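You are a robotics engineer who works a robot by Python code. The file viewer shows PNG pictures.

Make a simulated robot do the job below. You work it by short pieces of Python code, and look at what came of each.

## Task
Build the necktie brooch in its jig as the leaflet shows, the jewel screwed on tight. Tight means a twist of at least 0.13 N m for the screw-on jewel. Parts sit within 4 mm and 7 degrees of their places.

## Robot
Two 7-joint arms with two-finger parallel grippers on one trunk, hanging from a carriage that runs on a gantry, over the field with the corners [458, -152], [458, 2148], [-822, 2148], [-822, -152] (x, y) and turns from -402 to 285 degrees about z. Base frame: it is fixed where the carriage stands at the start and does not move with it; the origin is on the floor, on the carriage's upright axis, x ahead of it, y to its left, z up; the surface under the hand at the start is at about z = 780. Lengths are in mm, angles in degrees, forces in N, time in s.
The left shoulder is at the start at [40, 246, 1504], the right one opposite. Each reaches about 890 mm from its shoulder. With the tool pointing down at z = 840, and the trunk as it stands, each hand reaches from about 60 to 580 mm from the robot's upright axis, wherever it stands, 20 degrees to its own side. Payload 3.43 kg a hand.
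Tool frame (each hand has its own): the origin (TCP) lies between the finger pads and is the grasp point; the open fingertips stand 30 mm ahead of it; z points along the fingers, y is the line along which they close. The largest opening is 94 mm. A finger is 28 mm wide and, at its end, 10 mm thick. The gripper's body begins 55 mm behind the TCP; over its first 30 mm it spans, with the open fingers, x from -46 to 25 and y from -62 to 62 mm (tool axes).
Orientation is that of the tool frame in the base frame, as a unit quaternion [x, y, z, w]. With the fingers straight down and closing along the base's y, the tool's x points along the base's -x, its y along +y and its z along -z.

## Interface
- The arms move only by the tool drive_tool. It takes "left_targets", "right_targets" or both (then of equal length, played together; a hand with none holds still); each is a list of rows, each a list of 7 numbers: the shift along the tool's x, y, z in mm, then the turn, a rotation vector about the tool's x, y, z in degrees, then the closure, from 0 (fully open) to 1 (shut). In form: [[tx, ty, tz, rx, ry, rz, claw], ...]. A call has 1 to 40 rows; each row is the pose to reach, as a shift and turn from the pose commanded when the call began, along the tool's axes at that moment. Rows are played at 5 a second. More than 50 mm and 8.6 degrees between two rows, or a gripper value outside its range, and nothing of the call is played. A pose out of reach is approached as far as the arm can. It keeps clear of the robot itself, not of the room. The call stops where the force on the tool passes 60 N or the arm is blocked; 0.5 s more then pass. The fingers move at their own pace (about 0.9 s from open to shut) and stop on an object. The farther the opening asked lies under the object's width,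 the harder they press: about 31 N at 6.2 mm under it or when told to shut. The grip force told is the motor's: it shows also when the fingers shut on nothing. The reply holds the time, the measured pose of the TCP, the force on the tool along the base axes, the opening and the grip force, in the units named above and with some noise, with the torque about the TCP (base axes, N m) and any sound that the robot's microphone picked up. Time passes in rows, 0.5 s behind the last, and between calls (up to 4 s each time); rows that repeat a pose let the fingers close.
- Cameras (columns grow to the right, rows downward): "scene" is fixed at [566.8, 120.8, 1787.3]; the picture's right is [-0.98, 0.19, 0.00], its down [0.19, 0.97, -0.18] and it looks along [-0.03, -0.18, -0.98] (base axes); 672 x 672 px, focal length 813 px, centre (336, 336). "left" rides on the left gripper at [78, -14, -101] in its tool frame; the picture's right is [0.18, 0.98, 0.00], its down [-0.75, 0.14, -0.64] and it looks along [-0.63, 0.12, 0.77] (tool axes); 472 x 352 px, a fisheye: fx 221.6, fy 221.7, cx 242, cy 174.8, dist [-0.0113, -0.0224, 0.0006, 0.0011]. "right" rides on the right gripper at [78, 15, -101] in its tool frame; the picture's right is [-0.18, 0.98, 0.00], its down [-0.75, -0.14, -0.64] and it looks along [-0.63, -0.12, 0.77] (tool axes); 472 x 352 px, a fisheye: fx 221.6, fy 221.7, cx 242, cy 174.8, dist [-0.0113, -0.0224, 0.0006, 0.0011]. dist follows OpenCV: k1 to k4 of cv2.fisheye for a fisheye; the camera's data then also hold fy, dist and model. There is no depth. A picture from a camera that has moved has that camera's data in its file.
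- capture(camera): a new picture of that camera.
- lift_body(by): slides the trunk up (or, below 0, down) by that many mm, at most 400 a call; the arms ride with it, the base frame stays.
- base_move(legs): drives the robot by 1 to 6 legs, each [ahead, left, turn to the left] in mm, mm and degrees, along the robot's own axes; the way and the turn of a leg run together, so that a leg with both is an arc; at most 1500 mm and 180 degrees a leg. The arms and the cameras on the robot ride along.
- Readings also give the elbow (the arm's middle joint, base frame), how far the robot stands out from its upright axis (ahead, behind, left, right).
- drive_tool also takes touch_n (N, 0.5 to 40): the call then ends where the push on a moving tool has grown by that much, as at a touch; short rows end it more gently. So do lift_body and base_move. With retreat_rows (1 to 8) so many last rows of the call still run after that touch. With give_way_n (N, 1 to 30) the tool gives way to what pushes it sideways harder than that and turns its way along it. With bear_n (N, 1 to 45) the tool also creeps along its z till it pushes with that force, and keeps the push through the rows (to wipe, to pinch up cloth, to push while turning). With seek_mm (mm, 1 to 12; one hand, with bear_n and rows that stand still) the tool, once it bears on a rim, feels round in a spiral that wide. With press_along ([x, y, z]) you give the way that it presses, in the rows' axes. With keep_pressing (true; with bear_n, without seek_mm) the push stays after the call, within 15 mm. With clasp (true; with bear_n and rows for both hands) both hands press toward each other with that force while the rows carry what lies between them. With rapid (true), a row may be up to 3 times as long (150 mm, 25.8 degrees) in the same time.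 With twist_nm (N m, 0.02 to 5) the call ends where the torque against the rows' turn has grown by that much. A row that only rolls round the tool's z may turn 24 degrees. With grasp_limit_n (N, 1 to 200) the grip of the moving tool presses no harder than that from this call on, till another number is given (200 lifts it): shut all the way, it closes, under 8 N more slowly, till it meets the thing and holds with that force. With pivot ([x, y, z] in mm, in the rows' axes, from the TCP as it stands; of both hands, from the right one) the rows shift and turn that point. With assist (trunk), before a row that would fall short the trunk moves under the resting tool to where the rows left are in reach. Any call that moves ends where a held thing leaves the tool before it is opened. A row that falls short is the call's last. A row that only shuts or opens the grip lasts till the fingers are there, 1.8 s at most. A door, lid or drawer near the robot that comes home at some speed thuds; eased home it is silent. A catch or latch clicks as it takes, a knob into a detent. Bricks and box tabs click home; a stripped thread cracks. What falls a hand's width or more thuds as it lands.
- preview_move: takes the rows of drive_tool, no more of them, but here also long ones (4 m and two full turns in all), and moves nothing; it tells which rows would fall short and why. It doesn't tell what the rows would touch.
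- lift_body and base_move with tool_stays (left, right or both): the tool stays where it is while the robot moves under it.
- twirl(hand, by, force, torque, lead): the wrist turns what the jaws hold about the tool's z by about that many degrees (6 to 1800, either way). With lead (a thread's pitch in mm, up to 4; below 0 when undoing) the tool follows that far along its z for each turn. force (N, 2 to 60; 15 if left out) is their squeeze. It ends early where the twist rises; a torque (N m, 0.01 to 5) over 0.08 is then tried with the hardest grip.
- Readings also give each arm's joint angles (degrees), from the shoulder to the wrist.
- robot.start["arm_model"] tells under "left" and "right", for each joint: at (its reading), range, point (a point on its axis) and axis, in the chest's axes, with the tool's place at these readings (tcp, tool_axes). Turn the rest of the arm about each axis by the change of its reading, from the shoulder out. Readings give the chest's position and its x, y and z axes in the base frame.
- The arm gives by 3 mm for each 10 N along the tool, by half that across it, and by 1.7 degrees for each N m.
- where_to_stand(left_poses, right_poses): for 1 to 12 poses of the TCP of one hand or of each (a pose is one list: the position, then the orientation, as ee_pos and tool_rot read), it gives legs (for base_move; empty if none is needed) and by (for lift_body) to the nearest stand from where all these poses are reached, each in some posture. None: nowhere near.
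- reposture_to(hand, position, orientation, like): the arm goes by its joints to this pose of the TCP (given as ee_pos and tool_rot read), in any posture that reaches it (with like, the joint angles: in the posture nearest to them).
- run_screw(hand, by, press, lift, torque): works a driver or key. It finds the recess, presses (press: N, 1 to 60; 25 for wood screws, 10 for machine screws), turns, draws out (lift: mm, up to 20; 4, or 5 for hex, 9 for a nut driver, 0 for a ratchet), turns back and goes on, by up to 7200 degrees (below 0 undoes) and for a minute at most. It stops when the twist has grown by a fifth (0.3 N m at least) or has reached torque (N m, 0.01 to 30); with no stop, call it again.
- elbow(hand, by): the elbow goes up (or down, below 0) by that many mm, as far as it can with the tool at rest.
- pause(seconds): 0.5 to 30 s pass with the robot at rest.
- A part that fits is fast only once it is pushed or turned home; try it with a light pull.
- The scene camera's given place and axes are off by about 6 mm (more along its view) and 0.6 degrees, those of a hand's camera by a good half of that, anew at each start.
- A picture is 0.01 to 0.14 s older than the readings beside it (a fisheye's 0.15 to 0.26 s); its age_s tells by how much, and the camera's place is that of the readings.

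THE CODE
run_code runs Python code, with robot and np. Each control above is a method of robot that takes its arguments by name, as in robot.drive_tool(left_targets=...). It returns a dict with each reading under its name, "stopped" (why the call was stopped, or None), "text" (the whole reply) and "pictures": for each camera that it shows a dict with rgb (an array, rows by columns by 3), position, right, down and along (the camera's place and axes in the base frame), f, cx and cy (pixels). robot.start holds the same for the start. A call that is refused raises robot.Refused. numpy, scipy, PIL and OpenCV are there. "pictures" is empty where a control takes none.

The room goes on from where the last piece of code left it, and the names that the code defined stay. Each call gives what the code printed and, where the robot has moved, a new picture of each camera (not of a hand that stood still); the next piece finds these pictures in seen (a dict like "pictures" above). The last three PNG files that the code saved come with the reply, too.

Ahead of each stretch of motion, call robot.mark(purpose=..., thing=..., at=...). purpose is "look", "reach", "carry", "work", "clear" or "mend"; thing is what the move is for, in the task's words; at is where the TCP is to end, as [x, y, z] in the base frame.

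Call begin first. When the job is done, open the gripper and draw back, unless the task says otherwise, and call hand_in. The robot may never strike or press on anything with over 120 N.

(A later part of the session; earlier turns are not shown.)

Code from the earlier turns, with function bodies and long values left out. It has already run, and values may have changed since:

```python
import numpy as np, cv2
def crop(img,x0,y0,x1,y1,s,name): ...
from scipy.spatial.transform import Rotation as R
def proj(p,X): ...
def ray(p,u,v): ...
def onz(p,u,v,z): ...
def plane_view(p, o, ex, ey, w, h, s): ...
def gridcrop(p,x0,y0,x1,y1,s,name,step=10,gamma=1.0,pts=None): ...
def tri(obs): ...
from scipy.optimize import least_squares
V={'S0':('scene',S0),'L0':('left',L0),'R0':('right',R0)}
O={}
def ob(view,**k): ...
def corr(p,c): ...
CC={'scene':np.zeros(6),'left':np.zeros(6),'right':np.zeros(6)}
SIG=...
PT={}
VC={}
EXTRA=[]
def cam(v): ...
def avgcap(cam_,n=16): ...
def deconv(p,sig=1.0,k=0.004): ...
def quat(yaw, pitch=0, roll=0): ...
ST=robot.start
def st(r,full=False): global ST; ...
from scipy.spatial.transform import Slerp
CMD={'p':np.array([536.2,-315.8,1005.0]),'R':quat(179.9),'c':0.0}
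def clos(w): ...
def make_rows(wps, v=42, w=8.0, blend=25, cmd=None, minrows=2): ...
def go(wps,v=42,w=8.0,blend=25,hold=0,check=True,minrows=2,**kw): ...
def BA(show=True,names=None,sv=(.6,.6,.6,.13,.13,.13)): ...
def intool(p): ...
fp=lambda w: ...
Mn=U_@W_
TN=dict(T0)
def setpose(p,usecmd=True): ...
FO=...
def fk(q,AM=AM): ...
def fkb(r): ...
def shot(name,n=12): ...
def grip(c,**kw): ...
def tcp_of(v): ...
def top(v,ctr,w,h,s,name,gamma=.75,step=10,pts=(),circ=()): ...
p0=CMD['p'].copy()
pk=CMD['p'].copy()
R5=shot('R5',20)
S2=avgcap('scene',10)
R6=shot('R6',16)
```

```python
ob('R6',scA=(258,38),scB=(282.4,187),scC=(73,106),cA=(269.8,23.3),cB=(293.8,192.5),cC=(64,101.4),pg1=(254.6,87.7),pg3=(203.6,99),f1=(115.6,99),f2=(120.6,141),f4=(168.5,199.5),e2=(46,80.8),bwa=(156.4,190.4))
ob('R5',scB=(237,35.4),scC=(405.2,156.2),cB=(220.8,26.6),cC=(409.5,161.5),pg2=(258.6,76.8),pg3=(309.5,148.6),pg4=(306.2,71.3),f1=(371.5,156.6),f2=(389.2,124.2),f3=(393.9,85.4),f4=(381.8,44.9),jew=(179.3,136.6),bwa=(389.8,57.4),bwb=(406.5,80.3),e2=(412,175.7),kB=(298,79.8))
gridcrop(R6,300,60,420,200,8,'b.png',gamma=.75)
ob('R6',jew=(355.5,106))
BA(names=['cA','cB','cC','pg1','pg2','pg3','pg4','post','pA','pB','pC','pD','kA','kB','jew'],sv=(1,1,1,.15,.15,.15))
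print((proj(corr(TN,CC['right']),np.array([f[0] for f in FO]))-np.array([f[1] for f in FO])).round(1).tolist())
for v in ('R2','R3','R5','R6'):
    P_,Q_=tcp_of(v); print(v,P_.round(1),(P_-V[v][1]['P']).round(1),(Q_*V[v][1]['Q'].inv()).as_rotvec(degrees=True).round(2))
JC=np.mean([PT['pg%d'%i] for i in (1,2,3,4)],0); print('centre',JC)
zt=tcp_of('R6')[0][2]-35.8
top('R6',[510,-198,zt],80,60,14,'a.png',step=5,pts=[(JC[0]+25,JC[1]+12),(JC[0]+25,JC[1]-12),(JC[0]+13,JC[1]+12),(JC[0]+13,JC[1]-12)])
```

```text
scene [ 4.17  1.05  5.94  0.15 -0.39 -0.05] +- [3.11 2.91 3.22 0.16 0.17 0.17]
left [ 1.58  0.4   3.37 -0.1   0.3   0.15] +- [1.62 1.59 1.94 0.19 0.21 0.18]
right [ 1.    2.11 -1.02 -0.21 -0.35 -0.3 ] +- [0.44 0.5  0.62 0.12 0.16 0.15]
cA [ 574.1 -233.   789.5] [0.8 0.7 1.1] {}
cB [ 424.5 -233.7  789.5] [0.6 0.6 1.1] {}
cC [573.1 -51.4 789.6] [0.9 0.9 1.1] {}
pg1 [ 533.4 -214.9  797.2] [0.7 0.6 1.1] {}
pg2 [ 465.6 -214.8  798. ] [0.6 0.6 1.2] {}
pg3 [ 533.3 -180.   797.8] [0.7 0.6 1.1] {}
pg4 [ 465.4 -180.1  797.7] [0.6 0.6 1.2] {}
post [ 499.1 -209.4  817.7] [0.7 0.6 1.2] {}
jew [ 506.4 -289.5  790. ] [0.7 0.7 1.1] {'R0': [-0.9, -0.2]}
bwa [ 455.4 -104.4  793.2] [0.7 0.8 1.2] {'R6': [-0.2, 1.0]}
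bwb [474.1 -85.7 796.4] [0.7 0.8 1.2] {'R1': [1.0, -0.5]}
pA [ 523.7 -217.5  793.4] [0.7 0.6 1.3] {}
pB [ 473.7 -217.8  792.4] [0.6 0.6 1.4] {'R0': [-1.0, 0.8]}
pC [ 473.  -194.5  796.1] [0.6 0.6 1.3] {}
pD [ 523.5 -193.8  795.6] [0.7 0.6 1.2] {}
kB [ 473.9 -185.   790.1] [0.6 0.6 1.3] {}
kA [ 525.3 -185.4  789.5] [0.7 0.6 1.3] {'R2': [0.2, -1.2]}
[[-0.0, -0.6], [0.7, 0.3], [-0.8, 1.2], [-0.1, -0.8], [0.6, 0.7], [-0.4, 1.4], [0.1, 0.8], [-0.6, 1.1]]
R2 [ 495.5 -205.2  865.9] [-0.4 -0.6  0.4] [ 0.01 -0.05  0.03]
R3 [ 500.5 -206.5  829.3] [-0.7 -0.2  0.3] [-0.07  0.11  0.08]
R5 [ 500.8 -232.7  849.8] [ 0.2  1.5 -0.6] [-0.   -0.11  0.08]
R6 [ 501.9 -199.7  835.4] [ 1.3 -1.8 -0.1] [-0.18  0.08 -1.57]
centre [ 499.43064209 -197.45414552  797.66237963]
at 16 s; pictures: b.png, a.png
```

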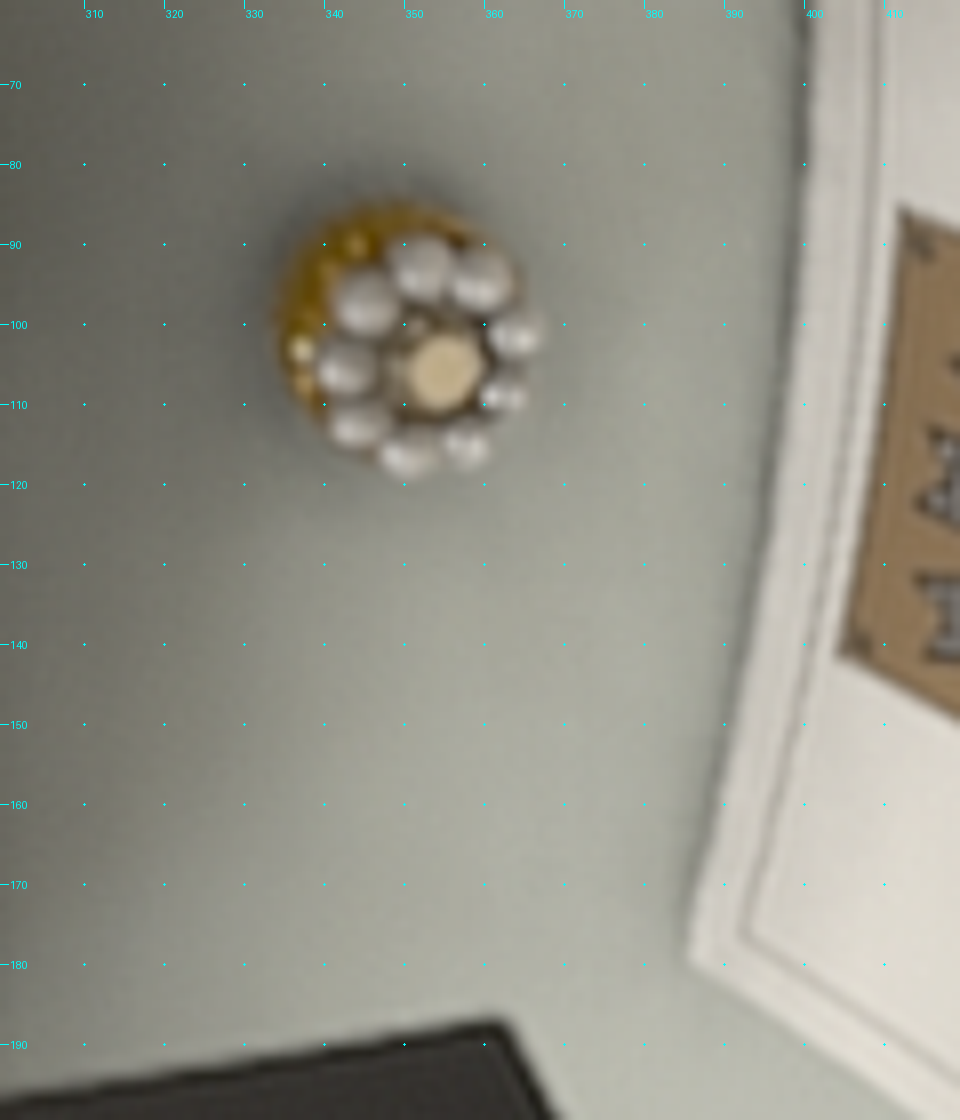

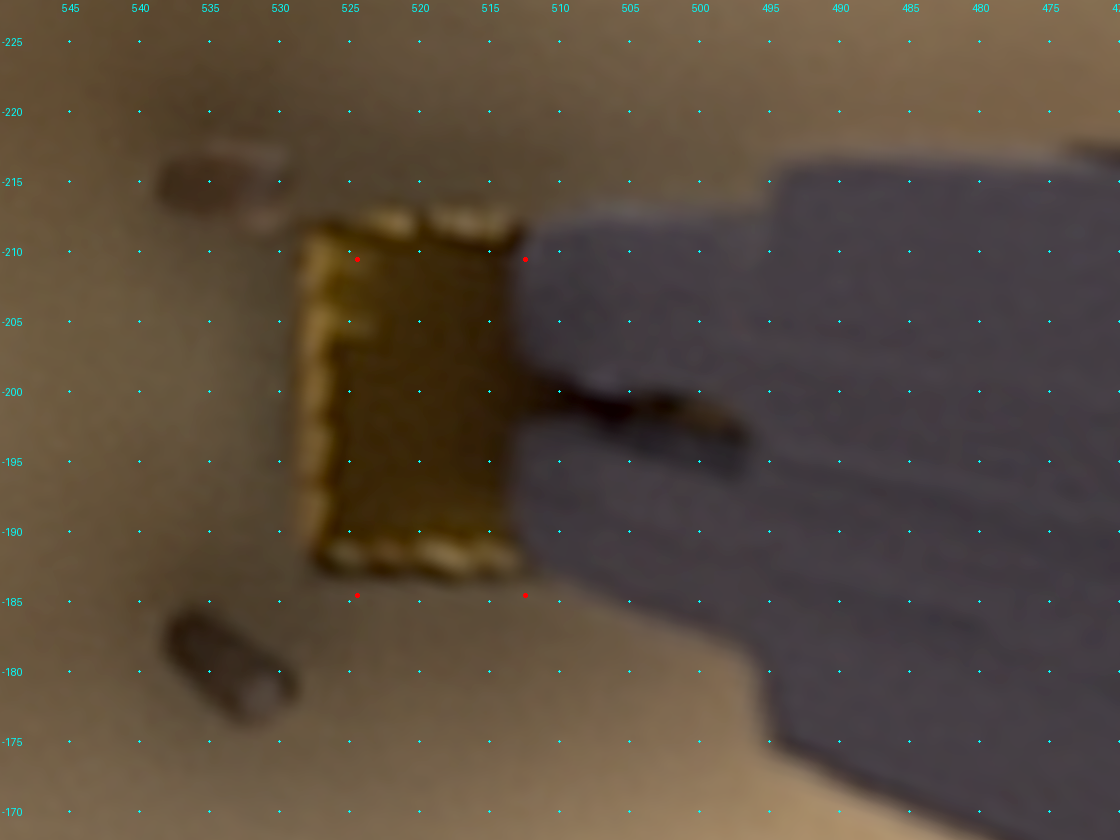

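```python
def BA(show=True,names=None):
    ns=[n for n in O if len(O[n])>=2]; vs=[v for v in V if V[v][0]!='scene' and any(v in O[n] for n in ns)]
    X0=np.array([PT[n] if n in PT else tri([(cam(v),*uv) for v,uv in O[n].items()])[0] for n in ns])
    cs=list(CC)
    byv={v:([i for i,n in enumerate(ns) if v in O[n]],np.array([O[n][v] for n in ns if v in O[n]])) for v in V}
    def unp(x):
        return {c:x[6*i:6*i+6] for i,c in enumerate(cs)},{v:x[18+6*i:24+6*i] for i,v in enumerate(vs)},x[18+6*len(vs):].reshape(-1,3)
    def f(x):
        cc,vc,X=unp(x); r=[]
        for v,(ix,uv) in byv.items():
            if ix:
                e=((proj(corr(V[v][1],cc[V[v][0]]+vc.get(v,0)),X[ix])-uv)/.3).ravel(); r.append(e/(1+(e/2)**2)**.25)
        for c in cs: r.append(cc[c]/SIG[c])
        for v in vs: r.append(vprior(vc[v]))
        d=dict(zip(ns,X))
        for e in EXTRA: r.append(np.atleast_1d(e(d,cc)))
        return np.concatenate(r)
    x0=np.concatenate([CC[c] for c in cs]+[VC.get(v,np.zeros(6)) for v in vs]+[X0.ravel()])
    s=least_squares(f,x0,max_nfev=20)
    cc,vc,X=unp(s.x); CC.update(cc); VC.update(vc); PT.update(dict(zip(ns,X)))
    sd=np.sqrt(np.diag(np.linalg.inv(s.jac.T@s.jac))); sc_,_,sX=unp(sd)
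    for c in cs: print(c,CC[c].round(2),'+-',sc_[c].round(2))
    if show:
        for i,n in enumerate(ns):
            bad={v:(proj(cam(v),PT[n])-uv).round(1).tolist() for v,uv in O[n].items() if np.abs(proj(cam(v),PT[n])-uv).max()>1.0}
            if names is None or n in names or bad: print(n,PT[n].round(1),sX[i].round(1),bad)
def vprior(c): return np.concatenate([(Mn@c[:3])/[1.3,1.3,.7],(Mn@c[3:])/[.3,.3,.9]])
BA(names=['cA','cB','cC','pg1','pg2','pg3','pg4','f1','f2','f3','f4','scA','scB','scC','post','jew','el','trA'])
for v in ('R0','R1','R2','R3','R5','R6'):
    P_,Q_=tcp_of(v); print(v,P_.round(1),(P_-V[v][1]['P']).round(1),(Q_*V[v][1]['Q'].inv()).as_rotvec(degrees=True).round(2))
JC=np.mean([PT['pg%d'%i] for i in (1,2,3,4)],0); print('centre',JC)
from scipy.ndimage import gaussian_filter, map_coordinates, shift as ndshift
def cyl(ctr,r,z0,z1,n=32):
    a=np.linspace(0,2*np.pi,n,endpoint=False); return np.concatenate([np.stack([ctr[0]+r*np.cos(a),ctr[1]+r*np.sin(a),np.full(n,z)],1) for z in (z0,z1)])
def ZJ(): return np.mean([PT[k][2] for k in ('cA','cB','cC')])
def pegfit(v,n,c=None):
    c=c or cam(v); X=PT[n]; zj=ZJ(); rad=2.5 if n[0]=='p' else 3.3
    uv=proj(c,cyl(X,rad,zj,2*X[2]-zj)); u0,v0=np.floor(uv.min(0)-6).astype(int); u1,v1=np.ceil(uv.max(0)+7).astype(int)
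    if u0<0 or v0<0 or u1>472 or v1>215: return None
    a=V[v][1]['f32'][v0:v1,u0:u1]; Y=.25*a[...,0]+.75*a[...,1]-.85*a[...,2]
    m=np.zeros(((v1-v0)*8,(u1-u0)*8),np.float32); cv2.fillConvexPoly(m,cv2.convexHull(np.round((uv-[u0,v0]+.5)*8-.5).astype(np.int32)),1)
    m=gaussian_filter(cv2.resize(m,(u1-u0,v1-v0),interpolation=cv2.INTER_AREA),1.3)
    yy,xx=np.mgrid[:v1-v0,:u1-u0]; xx=xx-xx.mean(); yy=yy-yy.mean()
    def res(d,full=False):
        ms=ndshift(m,(d[1],d[0]),order=3); A=np.stack([(1-ms),(1-ms)*xx,(1-ms)*yy,ms],-1).reshape(-1,4); k=np.linalg.lstsq(A,Y.ravel(),rcond=None)[0]
        return (A@k-Y.ravel(),k) if full else A@k-Y.ravel()
    s=least_squares(res,[0.01,0.01],diff_step=None,x_scale=1,jac=lambda d:np.stack([(res(d+e)-res(d-e))/.2 for e in np.eye(2)*.1],1)); e,k=res(s.x,True)
    return proj(c,X)+s.x,s.x,e.std()/max(k[0]-k[3],1e-3),k[3]/k[0]
for v in ('R2','R3','R5','R6'):
    print(v,{n:(o[1].round(1).tolist(),round(o[2],2),round(o[3],2)) for n in ('pg1','pg2','pg3','pg4','f1','f2','f3','f4') if (o:=pegfit(v,n))})
```

```text
scene [ 3.47  1.04  5.62  0.11 -0.32 -0.24] +- [2.83 2.87 2.88 0.16 0.16 0.22]
left [ 1.46  0.1   2.51 -0.06  0.19  0.13] +- [1.6  1.64 1.87 0.21 0.22 0.23]
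right [ 0.85  2.19 -0.71 -0.2  -0.32 -0.19] +- [0.41 0.5  0.59 0.14 0.15 0.17]
scA [ 565.4 -222.9  789.9] [0.8 0.8 1. ] {}
scB [ 433.8 -223.8  789.8] [0.7 0.7 1. ] {}
scC [563.9 -60.4 789.8] [1. 1. 1.] {}
cA [ 574.2 -232.2  789.4] [0.8 0.8 1. ] {}
cB [ 424.7 -233.3  789.4] [0.7 0.7 1. ] {}
cC [572.7 -50.4 789.5] [1. 1. 1.] {}
pg1 [ 533.5 -214.2  797. ] [0.7 0.7 1. ] {}
pg2 [ 465.7 -214.3  797.9] [0.7 0.6 1.1] {}
pg3 [ 533.2 -179.3  797.7] [0.7 0.7 1. ] {}
pg4 [ 465.4 -179.6  797.6] [0.7 0.7 1.1] {}
f1 [ 553.  -112.8  795.3] [0.8 0.8 1. ] {}
f2 [517.6 -98.7 795.3] [0.8 0.8 1. ] {}
f3 [479.6 -99.  795.1] [0.8 0.8 1. ] {}
f4 [ 444.6 -113.5  795.3] [0.8 0.8 1. ] {}
post [ 499.3 -208.9  817.4] [0.7 0.7 1.1] {}
jew [ 506.7 -288.8  789.8] [0.7 0.7 1. ] {'R0': [-1.0, -0.2]}
el [346.3   3.5 778.9] [1.2 1.1 1.4] {}
trA [ 778.3 -278.7  781.3] [1.3 1.5 1.3] {}
bwa [ 455.1 -104.1  793.4] [0.8 0.8 1.1] {'R6': [-0.1, 1.3]}
pB [ 473.8 -217.4  792. ] [0.7 0.7 1.2] {'R0': [-1.2, 0.8]}
kA [ 525.2 -184.7  789.2] [0.8 0.7 1.2] {'R2': [0.2, -1.3]}
R0 [ 438.8 -314.6 1005.2] [1.5 0.6 0.9] [-0.01 -0.    0.46]
R1 [ 536.3 -314.1 1004.4] [-1.   1.8 -1. ] [0.15 0.2  0.39]
R2 [ 495.3 -204.6  865.9] [-0.6 -0.   0.4] [ 0.02 -0.06  0.3 ]
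R3 [ 500.3 -205.8  829.3] [-0.9  0.4  0.3] [-0.06  0.18  0.34]
R5 [ 500.7 -232.1  849.9] [ 0.1  2.2 -0.6] [-0.03 -0.11  0.34]
R6 [ 502.1 -199.2  835.4] [ 1.5 -1.3 -0.1] [ 0.01  0.04 -1.39]
centre [ 499.45572646 -196.83673208  797.54185112]
R2 {'pg1': ([-0.1, -1.9], np.float64(0.41), np.float64(0.56)), 'pg2': ([0.1, 0.2], np.float64(0.19), np.float64(0.45)), 'pg3': ([-2.8, -14.4], np.float64(4063.49), np.float64(1.54)), 'pg4': ([-0.3, -0.1], np.float64(0.16), np.float64(0.56)), 'f1': ([-0.7, -0.5], np.float64(0.15), np.float64(0.44)), 'f2': ([-0.4, -0.2], np.float64(0.07), np.float64(0.42)), 'f3': ([-0.8, 0.0], np.float64(0.18), np.float64(0.52)), 'f4': ([-0.9, -0.1], np.float64(0.21), np.float64(0.46))}
R3 {'pg1': ([3.1, -6.8], np.float64(797.17), np.float64(-0.15)), 'pg2': ([0.7, 0.3], np.float64(0.36), np.float64(0.55)), 'pg3': ([-0.0, -1.2], np.float64(0.51), np.float64(0.58)), 'pg4': ([-0.5, -0.3], np.float64(0.15), np.float64(0.57)), 'f1': ([-0.8, -0.8], np.float64(0.24), np.float64(0.44)), 'f2': ([-0.3, -0.1], np.float64(0.07), np.float64(0.4)), 'f3': ([-0.8, -0.0], np.float64(0.16), np.float64(0.47)), 'f4': ([-0.9, -0.1], np.float64(0.23), np.float64(0.47))}
R5 {'pg1': ([-2.5, 7.4], np.float64(0.21), np.float64(-0.32)), 'pg2': ([-1.1, -0.2], np.float64(0.11), np.float64(0.59)), 'pg3': ([-0.5, -0.7], np.float64(0.08), np.float64(0.44)), 'pg4': ([-0.4, -0.1], np.float64(0.1), np.float64(0.43)), 'f1': ([-0.5, -0.2], np.float64(0.13), np.float64(0.42)), 'f2': ([-0.3, 0.2], np.float64(0.06), np.float64(0.4)), 'f3': ([-0.7, 0.3], np.float64(0.23), np.float64(0.52)), 'f4': ([-1.1, -0.0], np.float64(0.28), np.float64(0.49))}
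R6 {'pg1': ([-1.2, 0.3], np.float64(0.44), np.float64(0.66)), 'pg2': ([-0.0, 7.3], np.float64(0.24), np.float64(-0.07)), 'pg3': ([0.5, -0.8], np.float64(0.14), np.float64(0.47)), 'pg4': ([1.1, 6.9], np.float64(246.86), np.float64(1.09)), 'f1': ([0.6, -0.4], np.float64(0.08), np.float64(0.31)), 'f2': ([-0.0, -0.4], np.float64(0.08), np.float64(0.36)), 'f3': ([-0.4, 0.6], np.float64(0.24), np.float64(0.48)), 'f4': ([0.1, -0.6], np.float64(0.28), np.float64(0.41))}
at 16 s; pictures: none, as the robot has not moved
```

```python
def go(wps,v=42,w=8.3,blend=25,hold=0,check=True,minrows=2,**kw):
    rows,path=make_rows(wps,v,w,blend,minrows=minrows); rows+= [rows[-1]]*hold
    if check:
        pv=robot.preview_move(right_targets=rows)
        if 'every row is in reach' not in pv['text']: print('preview:',pv['text']); raise RuntimeError('not in reach')
    r=robot.drive_tool(right_targets=rows,**kw); st(r)
    if r['stopped'] is None:
        CMD['p'],CMD['R'],CMD['c']=path[-1]; print('rows',len(rows),'fk-cmd',(fkb(r)[0]-CMD['p']).round(1))
    else:
        m=.6*fkb(r)[0]+.4*np.array(r['right_ee_pos']); pp=[(CMD['p'],CMD['R'],CMD['c'])]+path; best=None
        for a,b in zip(pp[:-1],pp[1:]):
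            d=b[0]-a[0]; t=np.clip((m-a[0])@d/(d@d+1e-9),0,1); q=a[0]+t*d; e=np.linalg.norm(q-m)
            if best is None or e<=best[0]: best=(e,q,Slerp([0,1],R.concatenate([a[1],b[1]]))(t),b[2])
        _,CMD['p'],CMD['R'],CMD['c']=best; print('rows',len(rows),'cmd now',CMD['p'].round(1))
    return r
def st(r,full=False):
    global ST; ST=r
    if full: print(r['text']); return
    M=R.from_quat(r['right_tool_rot']).as_matrix()
    print('stopped:',r['stopped'],'| t',r['clock'],'pos',r['right_ee_pos'],'yaw %.1f'%(np.degrees(np.arctan2(M[1,0],M[0,0]))%360),'F',r['right_ft_force'],'T',r['right_torque'],'open',r['right_opening'],'grip',r['right_grasp_force'],'q',r['right_joint angles'],'elbow',r['right_elbow'],{k:v for k,v in r.items() if k not in robot.start and not k.startswith('stopped') and not k.startswith('left')})
p0=CMD['p'].copy()
r=go([(p0+[-2.7,2.4,-3],quat(361.2),None),(p0+[-2.7,2.4,-16],None,None)],v=2.0,blend=1.5,touch_n=4)
R7=shot('R7')
VC['R7']=VC['R6'].copy()
top('R7',[510,-198,789.4],80,60,14,'a.png',step=5)
gridcrop(R7,40,10,330,210,4.6,'b.png',gamma=.75)
```

```text
stopped: stopped in row 8 (right hand): the force on the tool changed by as much as was asked; the commanded pose now lies on the row's line, as far along as the tool got | t 17.6 pos [496.0, -196.2, 829.3] yaw 1.1 F [-0.7, 0.4, 0.8] T [0.0, 0.02, 0.01] open 3.1 grip 30.7 q [1.4, -4.1, 8.4, 90.7, -70.1, -94.5, -119.4] elbow [176.2, -224.9, 1033.3] {"right joints allow a turn about the tool's z of": [360.0, -60.0]}
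rows 11 cmd now [ 498.1 -195.2  828.8]
R7 cmd [ 498.1 -195.2  828.8] | cam [-2.3 -0.9 -0.3] read [-2.1 -1.   0.5] fk [-1.5 -0.9 -0.3] rot [0.04 0.11 0.05] chest [99.3, 0.4, 1373.7]
at 18 s; pictures: scene, right, a.png, b.png
```

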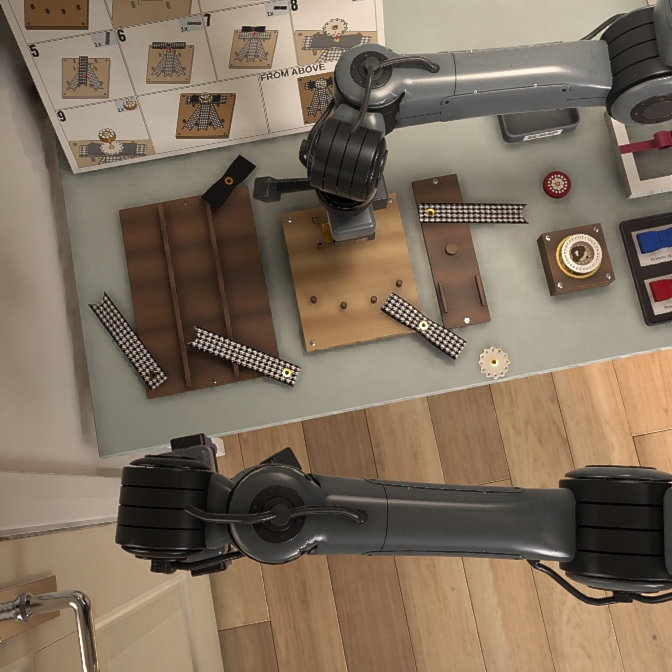

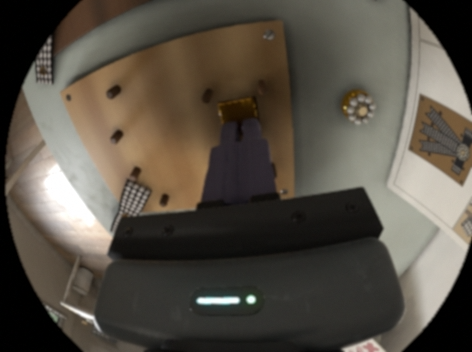

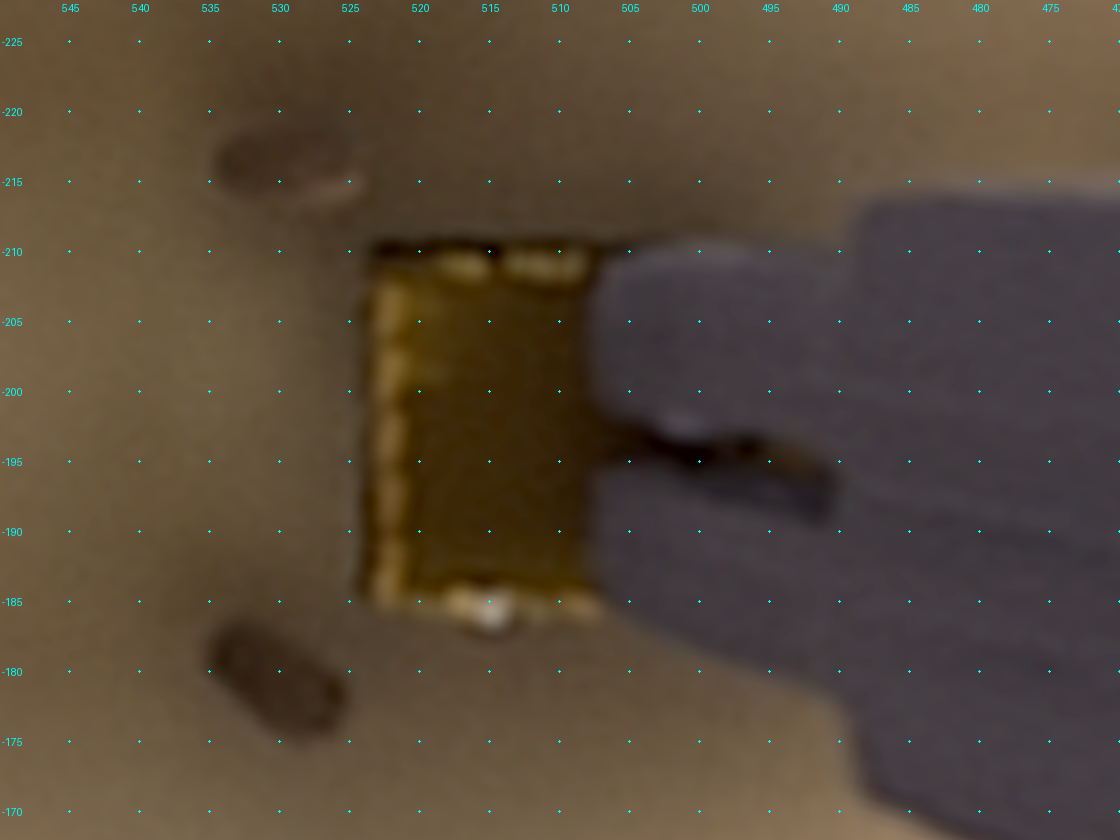

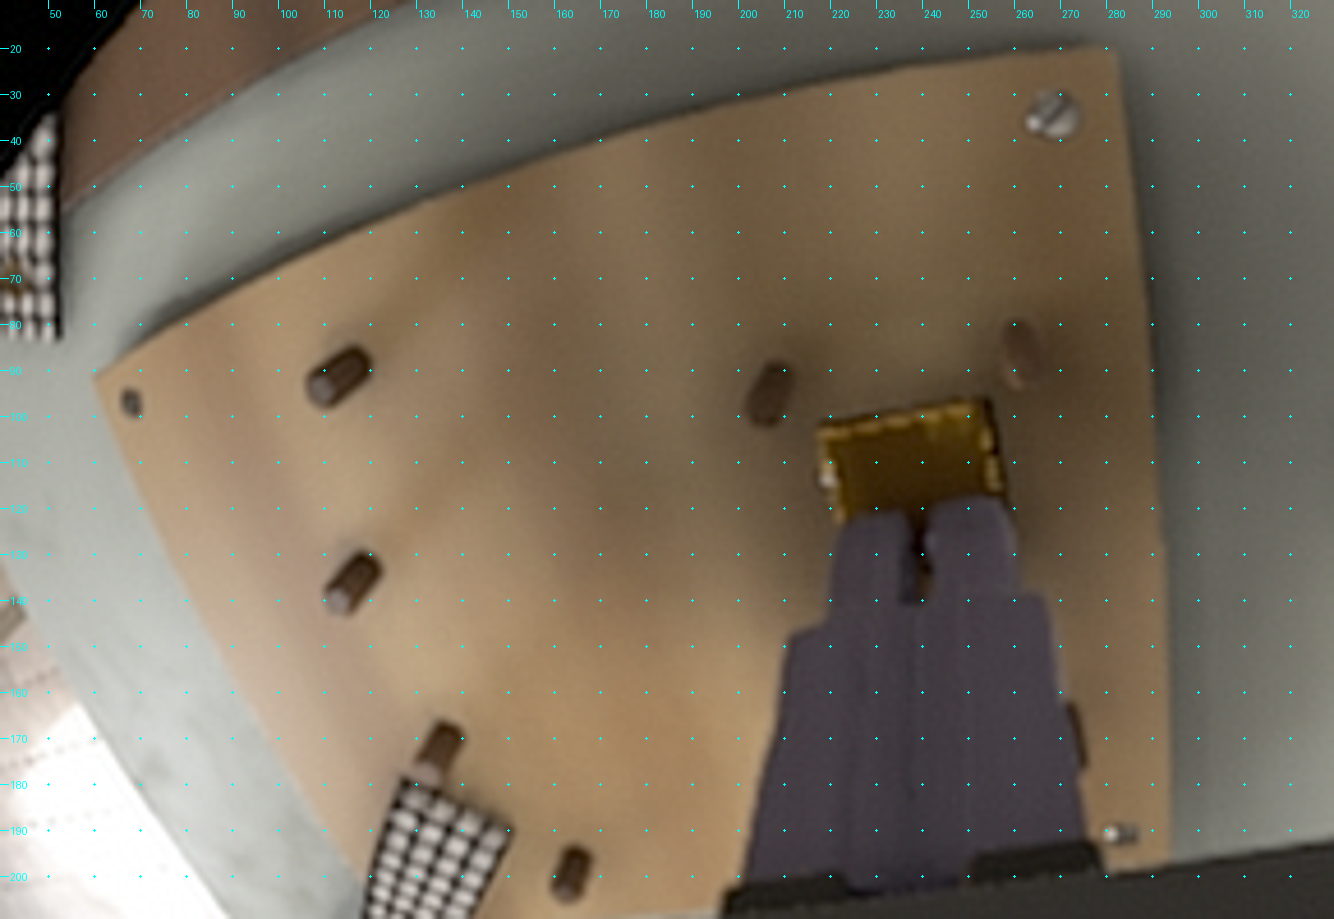

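```python
def loc(v,verbose=True):
    ns=[n for n in O if v in O[n] and n in PT]; X=np.array([PT[n] for n in ns]); uv=np.array([O[n][v] for n in ns])
    def f(x):
        e=((proj(corr(V[v][1],CC['right']+x),X)-uv)/.3).ravel(); return np.concatenate([e/(1+(e/2)**2)**.25,vprior(x)])
    VC[v]=least_squares(f,np.zeros(6)).x
    P_,Q_=tcp_of(v); M=Q_.as_matrix()
    print(v,'true tcp',P_.round(2),'true-read',(P_-V[v][1]['P']).round(1),'true-cmd',(P_-V[v][1]['cmd']['p']).round(1),'rot-cmd',(Q_*V[v][1]['cmd']['R'].inv()).as_rotvec(degrees=True).round(2),'yaw %.2f'%(np.degrees(np.arctan2(M[1,0],M[0,0]))%360),'tip',(P_+Q_.apply([0,0,30])).round(2))
    if verbose: print({n:e.round(1).tolist() for n,e in zip(ns,proj(cam(v),X)-uv)})
ob('R7',scA=(268.8,34.7),scB=(283.1,190.8),scC=(68,97),cA=(282.6,19.6),cC=(59,91.5),pg1=(261.4,86.5),pg3=(207,95.1),f1=(113,91.3),f2=(116.3,136.1),f4=(163.7,199.4),bwa=(151.5,189))
loc('R7')
zt=tcp_of('R7')[0][2]-35.8
top('R7',[510,-198,zt],80,60,14,'a.png',step=5,pts=[(JC[0]+25,JC[1]+12),(JC[0]+25,JC[1]-12),(JC[0]+13,JC[1]+12),(JC[0]+13,JC[1]-12)])
top('R5',[500,-198,787.4],80,60,14,'b.png',step=5,pts=[(JC[0]+a,JC[1]+b) for a in(-25,25) for b in (-12,12)])
S3=avgcap('scene',8); gridcrop(S3,300,190,390,260,14,'c.png',gamma=.7)
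```

```text
R7 true tcp [ 498.92 -196.34  828.49] true-read [ 2.3 -0.4 -0.3] true-cmd [ 0.8 -1.1 -0.4] rot-cmd [0.01 0.19 0.63] yaw 1.83 tip [ 498.82 -196.33  798.49]
{'scA': [-0.1, -0.3], 'scB': [0.3, 0.2], 'scC': [0.2, -0.2], 'cA': [-0.8, 0.6], 'cC': [-0.3, 0.2], 'pg1': [0.6, -0.2], 'pg3': [-0.1, 0.2], 'f1': [0.1, -0.2], 'f2': [-0.0, -0.2], 'f4': [0.1, -0.4], 'bwa': [-0.2, 1.5]}
at 18 s; pictures: a.png, b.png, c.png
```

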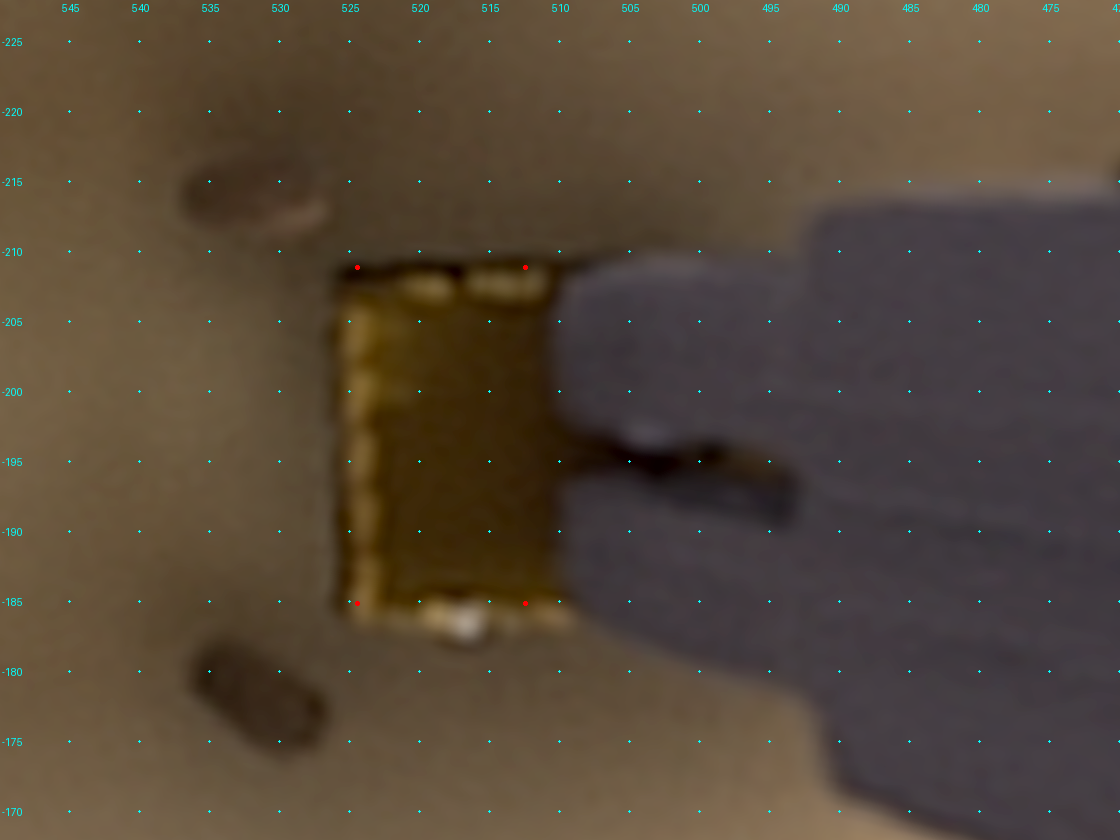

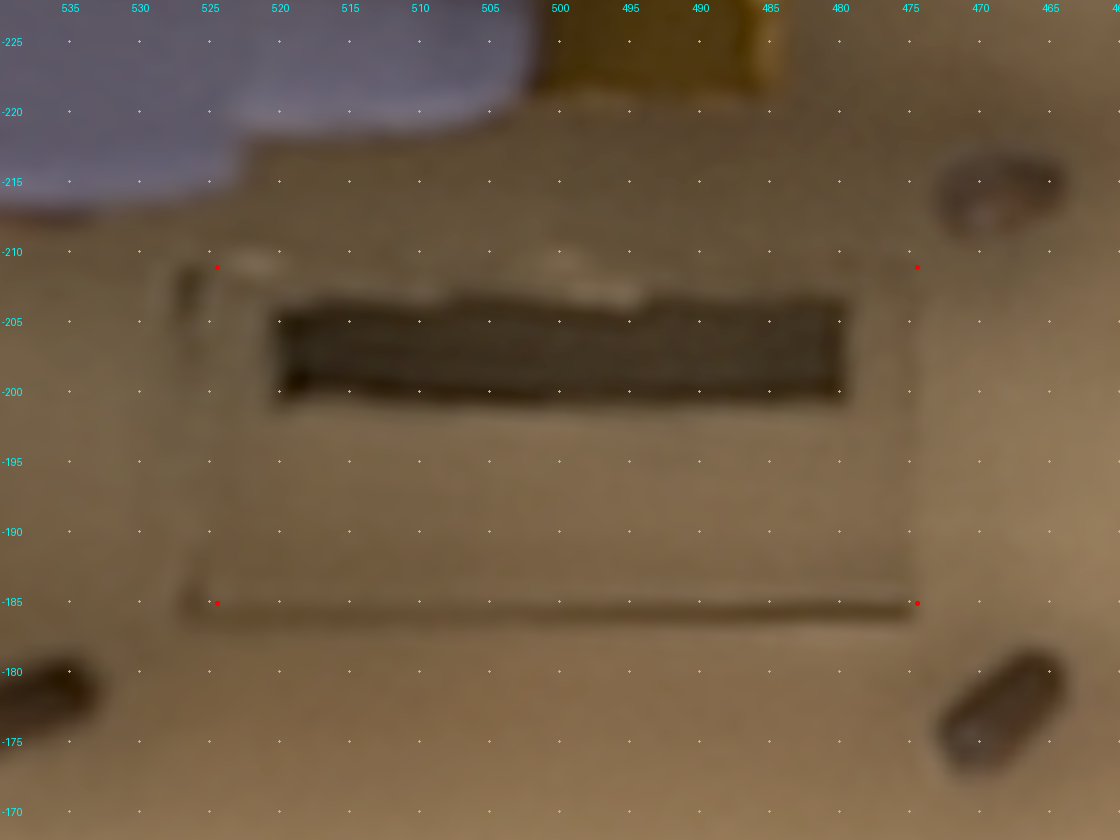

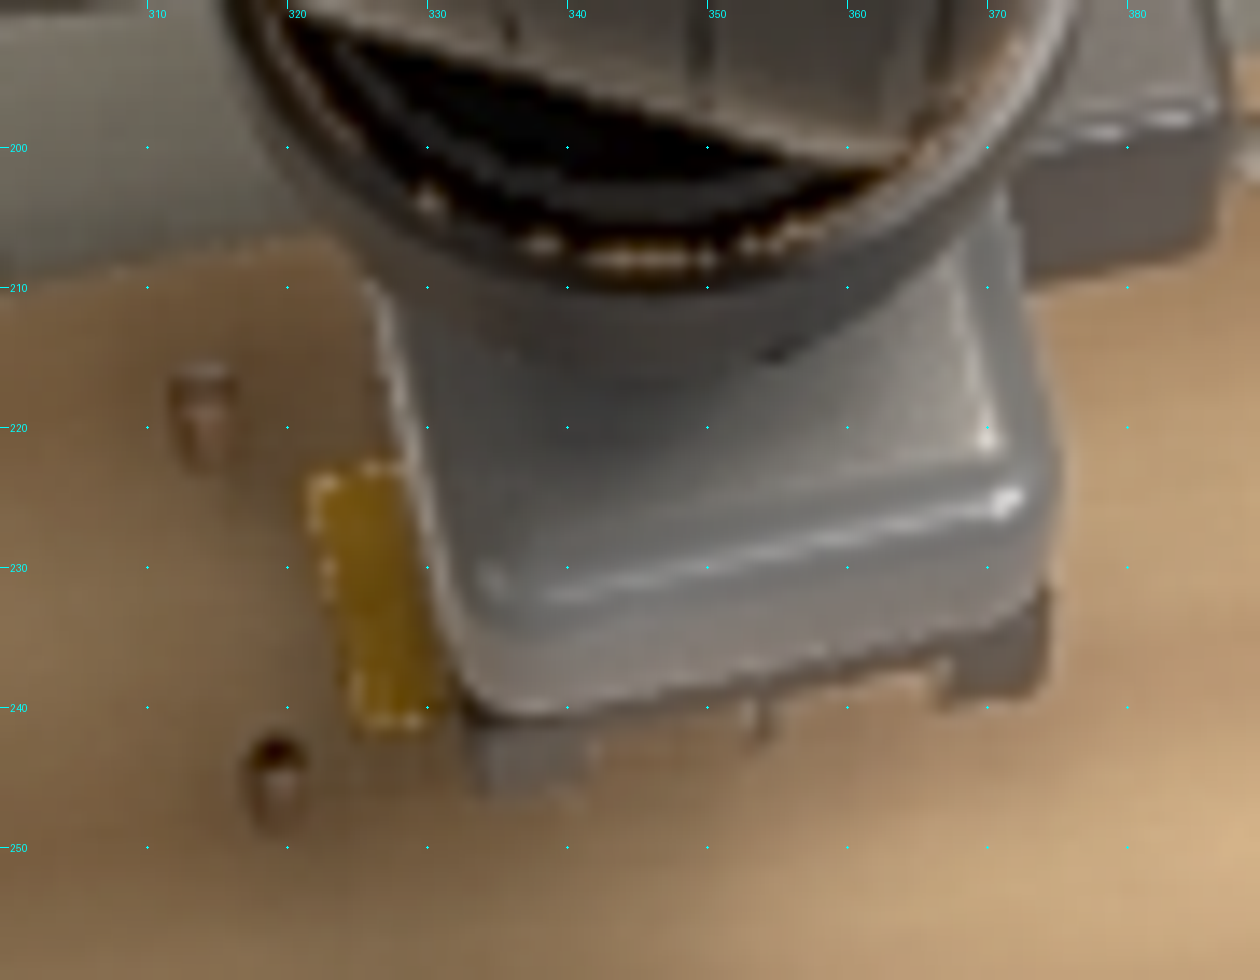

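```python
p0=CMD['p'].copy()
r=go([(p0+[0.6,-0.8,0.5],quat(359.9),None),(p0+[0.6,-0.8,-9],None,None)],v=1.3,w=0.6,blend=0.3,touch_n=4)
R8=shot('R8')
VC['R8']=VC['R7'].copy()
top('R8',[510,-198,789.4],80,60,14,'a.png',step=5,pts=[(JC[0]+a,JC[1]+b) for a in(-25,25) for b in (-12,12)])
gridcrop(R8,40,10,330,210,4.6,'b.png',gamma=.75,pts=proj(cam('R8'),np.array([PT[n] for n in O if 'R7' in O[n]])))
```

```text
stopped: stopped in row 6 (right hand): the force on the tool changed by as much as was asked; the commanded pose now lies on the row's line, as far along as the tool got | t 19.3 pos [496.2, -198.5, 829.3] yaw 0.1 F [0.9, 0.4, 0.4] T [0.04, -0.02, 0.02] open 3.1 grip 31.2 q [0.5, -3.5, 7.4, 91.7, -65.2, -94.0, -122.2] elbow [170.0, -229.9, 1037.4] {"right joints allow a turn about the tool's z of": [360.0, -60.0]}
rows 11 cmd now [ 498.7 -196.   828.7]
R8 cmd [ 498.7 -196.   828.7] | cam [-2.5 -1.4 -0. ] read [-2.5 -2.5  0.6] fk [-1.5 -2.  -0.4] rot [-0.07 -0.11  0.23] chest [99.4, 0.4, 1373.7]
at 19 s; pictures: scene, a.png, b.png
```

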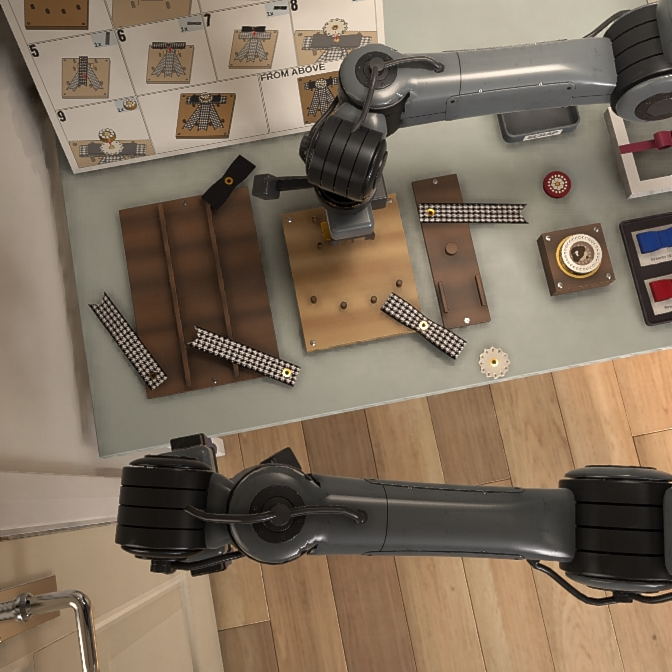

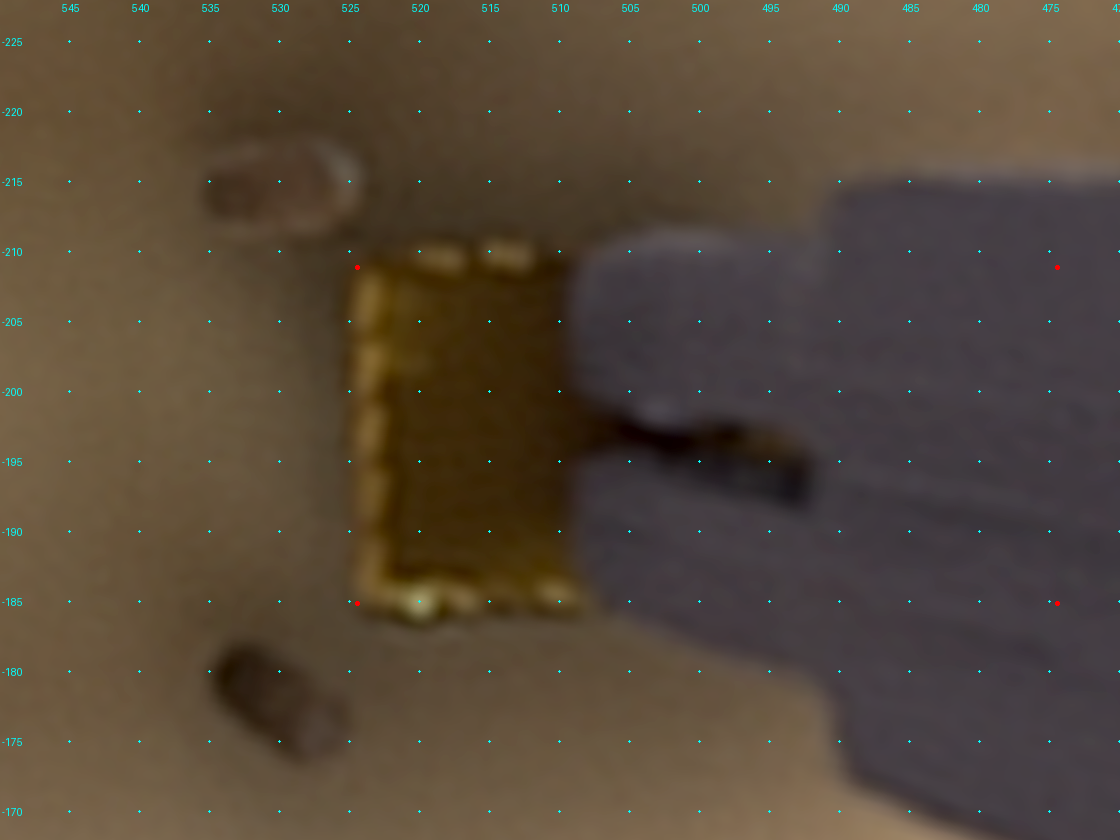

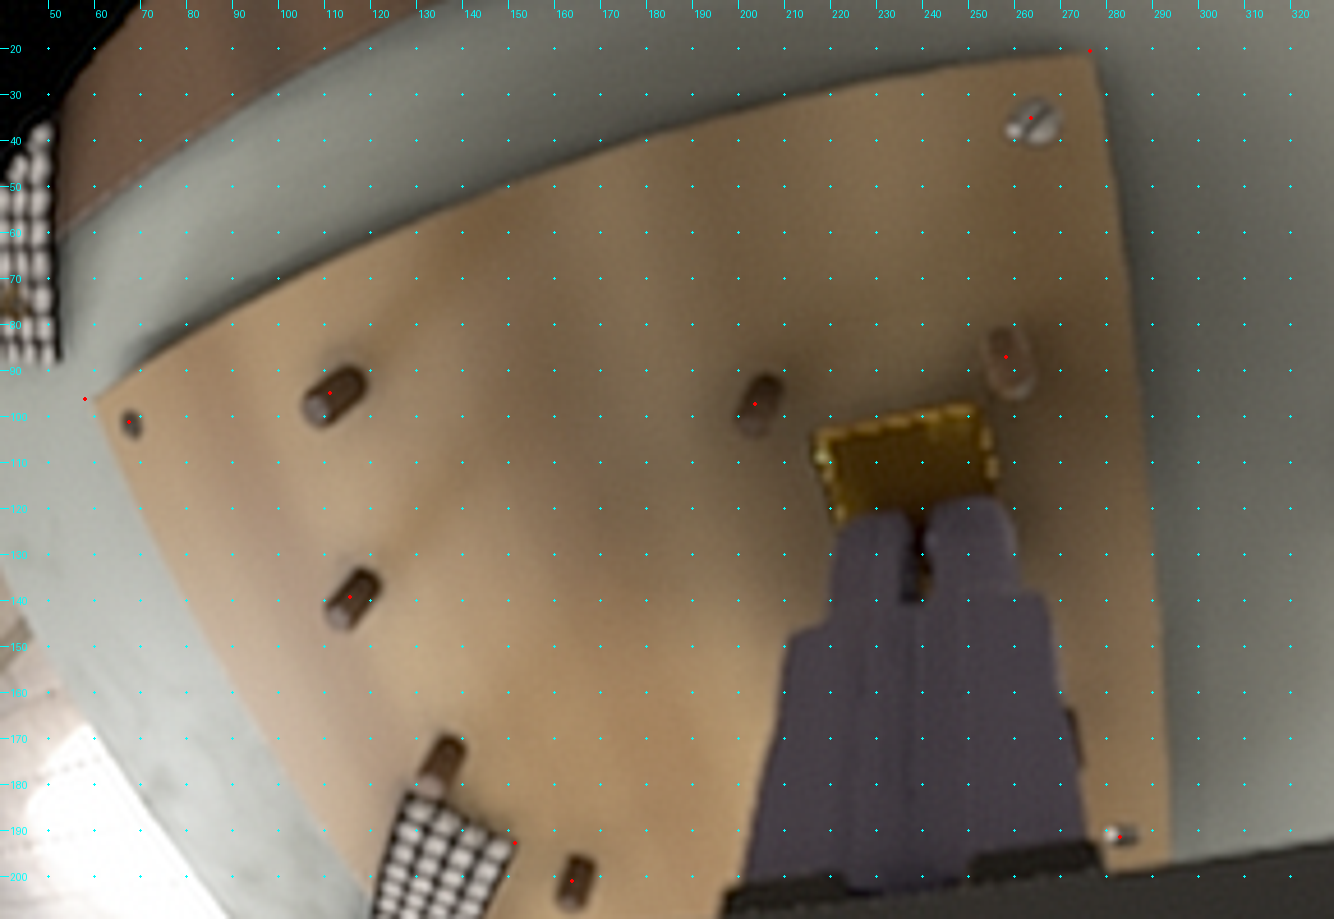

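```python
robot.mark(purpose='work',thing='pin back: feel its clasp into the slot and press it home',at=[498,-197,823.5])
r=robot.drive_tool(right_targets=[[0,0,0,0,0,0,1]]*3,bear_n=12,seek_mm=3); st(r,True)
print(fkb(r)[0])
R9=shot('R9')
VC['R9']=VC['R7'].copy()
top('R9',[510,-198,789.4],80,60,14,'a.png',step=5,pts=[(JC[0]+a,JC[1]+b) for a in(-25,25) for b in (-12,12)])
gridcrop(R9,40,10,330,210,4.6,'b.png',gamma=.75,pts=proj(cam('R9'),np.array([PT[n] for n in O if 'R7' in O[n]])))
```

```text
clock: 23.5
left_ee_pos: [695.3, 109.6, 972.5]
left_tool_rot: [-0.001, 1.0, 0.001, 0.0]
left_ft_force: [0.5, -0.4, -0.4]
left_mean force: [0.02, 0.01, 0.05]
left_torque: [0.0, -0.03, 0.03]
left_opening: 93.9
left_grasp_force: 0.0
left_joint angles: [33.2, -7.7, -11.4, 69.2, -0.6, -103.2, 14.3]
left_elbow: [347.7, 195.9, 1112.2]
right_ee_pos: [494.3, -197.1, 822.5]
right_tool_rot: [1.0, 0.001, -0.001, -0.001]
right_ft_force: [0.7, 0.3, 0.3]
right_mean force: [-1.2, 1.41, 7.25]
right_torque: [0.0, 0.0, 0.01]
right_opening: 3.1
right_grasp_force: 30.9
right_joint angles: [0.5, -2.8, 6.6, 91.0, -65.3, -93.0, -121.5]
right_elbow: [171.7, -232.5, 1036.5]
right joints allow a turn about the tool's z of: [360.0, -60.0]
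the right tool went since the first touch: [-2.5, 0.7, -4.9]
trunk travel left (down, up): [-607.0, 174.0]
robot x, y, heading: [94.5, -0.8, 0.2]
stands out: [645.0, 94.0, 311.0, 318.0]
chest position: [99.4, 0.4, 1373.6]
chest axes: [[1.0, 0.0018, 0.0001], [-0.0018, 1.0, 0.0], [-0.0001, 0.0, 1.0]]
stopped in row 3 (right hand): it sank and bears again, or is held from two sides; the commanded pose is now the measured one
[ 496.05715441 -196.41045567  824.08626646]
R9 cmd [ 498.7 -196.   828.7] | cam [-4.7 -1.2 -5.8] read [-4.4 -1.1 -6.2] fk [-2.6 -0.4 -4.6] rot [0.12 0.07 0.32] chest [99.4, 0.4, 1373.6]
at 24 s; pictures: scene, right, a.png, b.png
```

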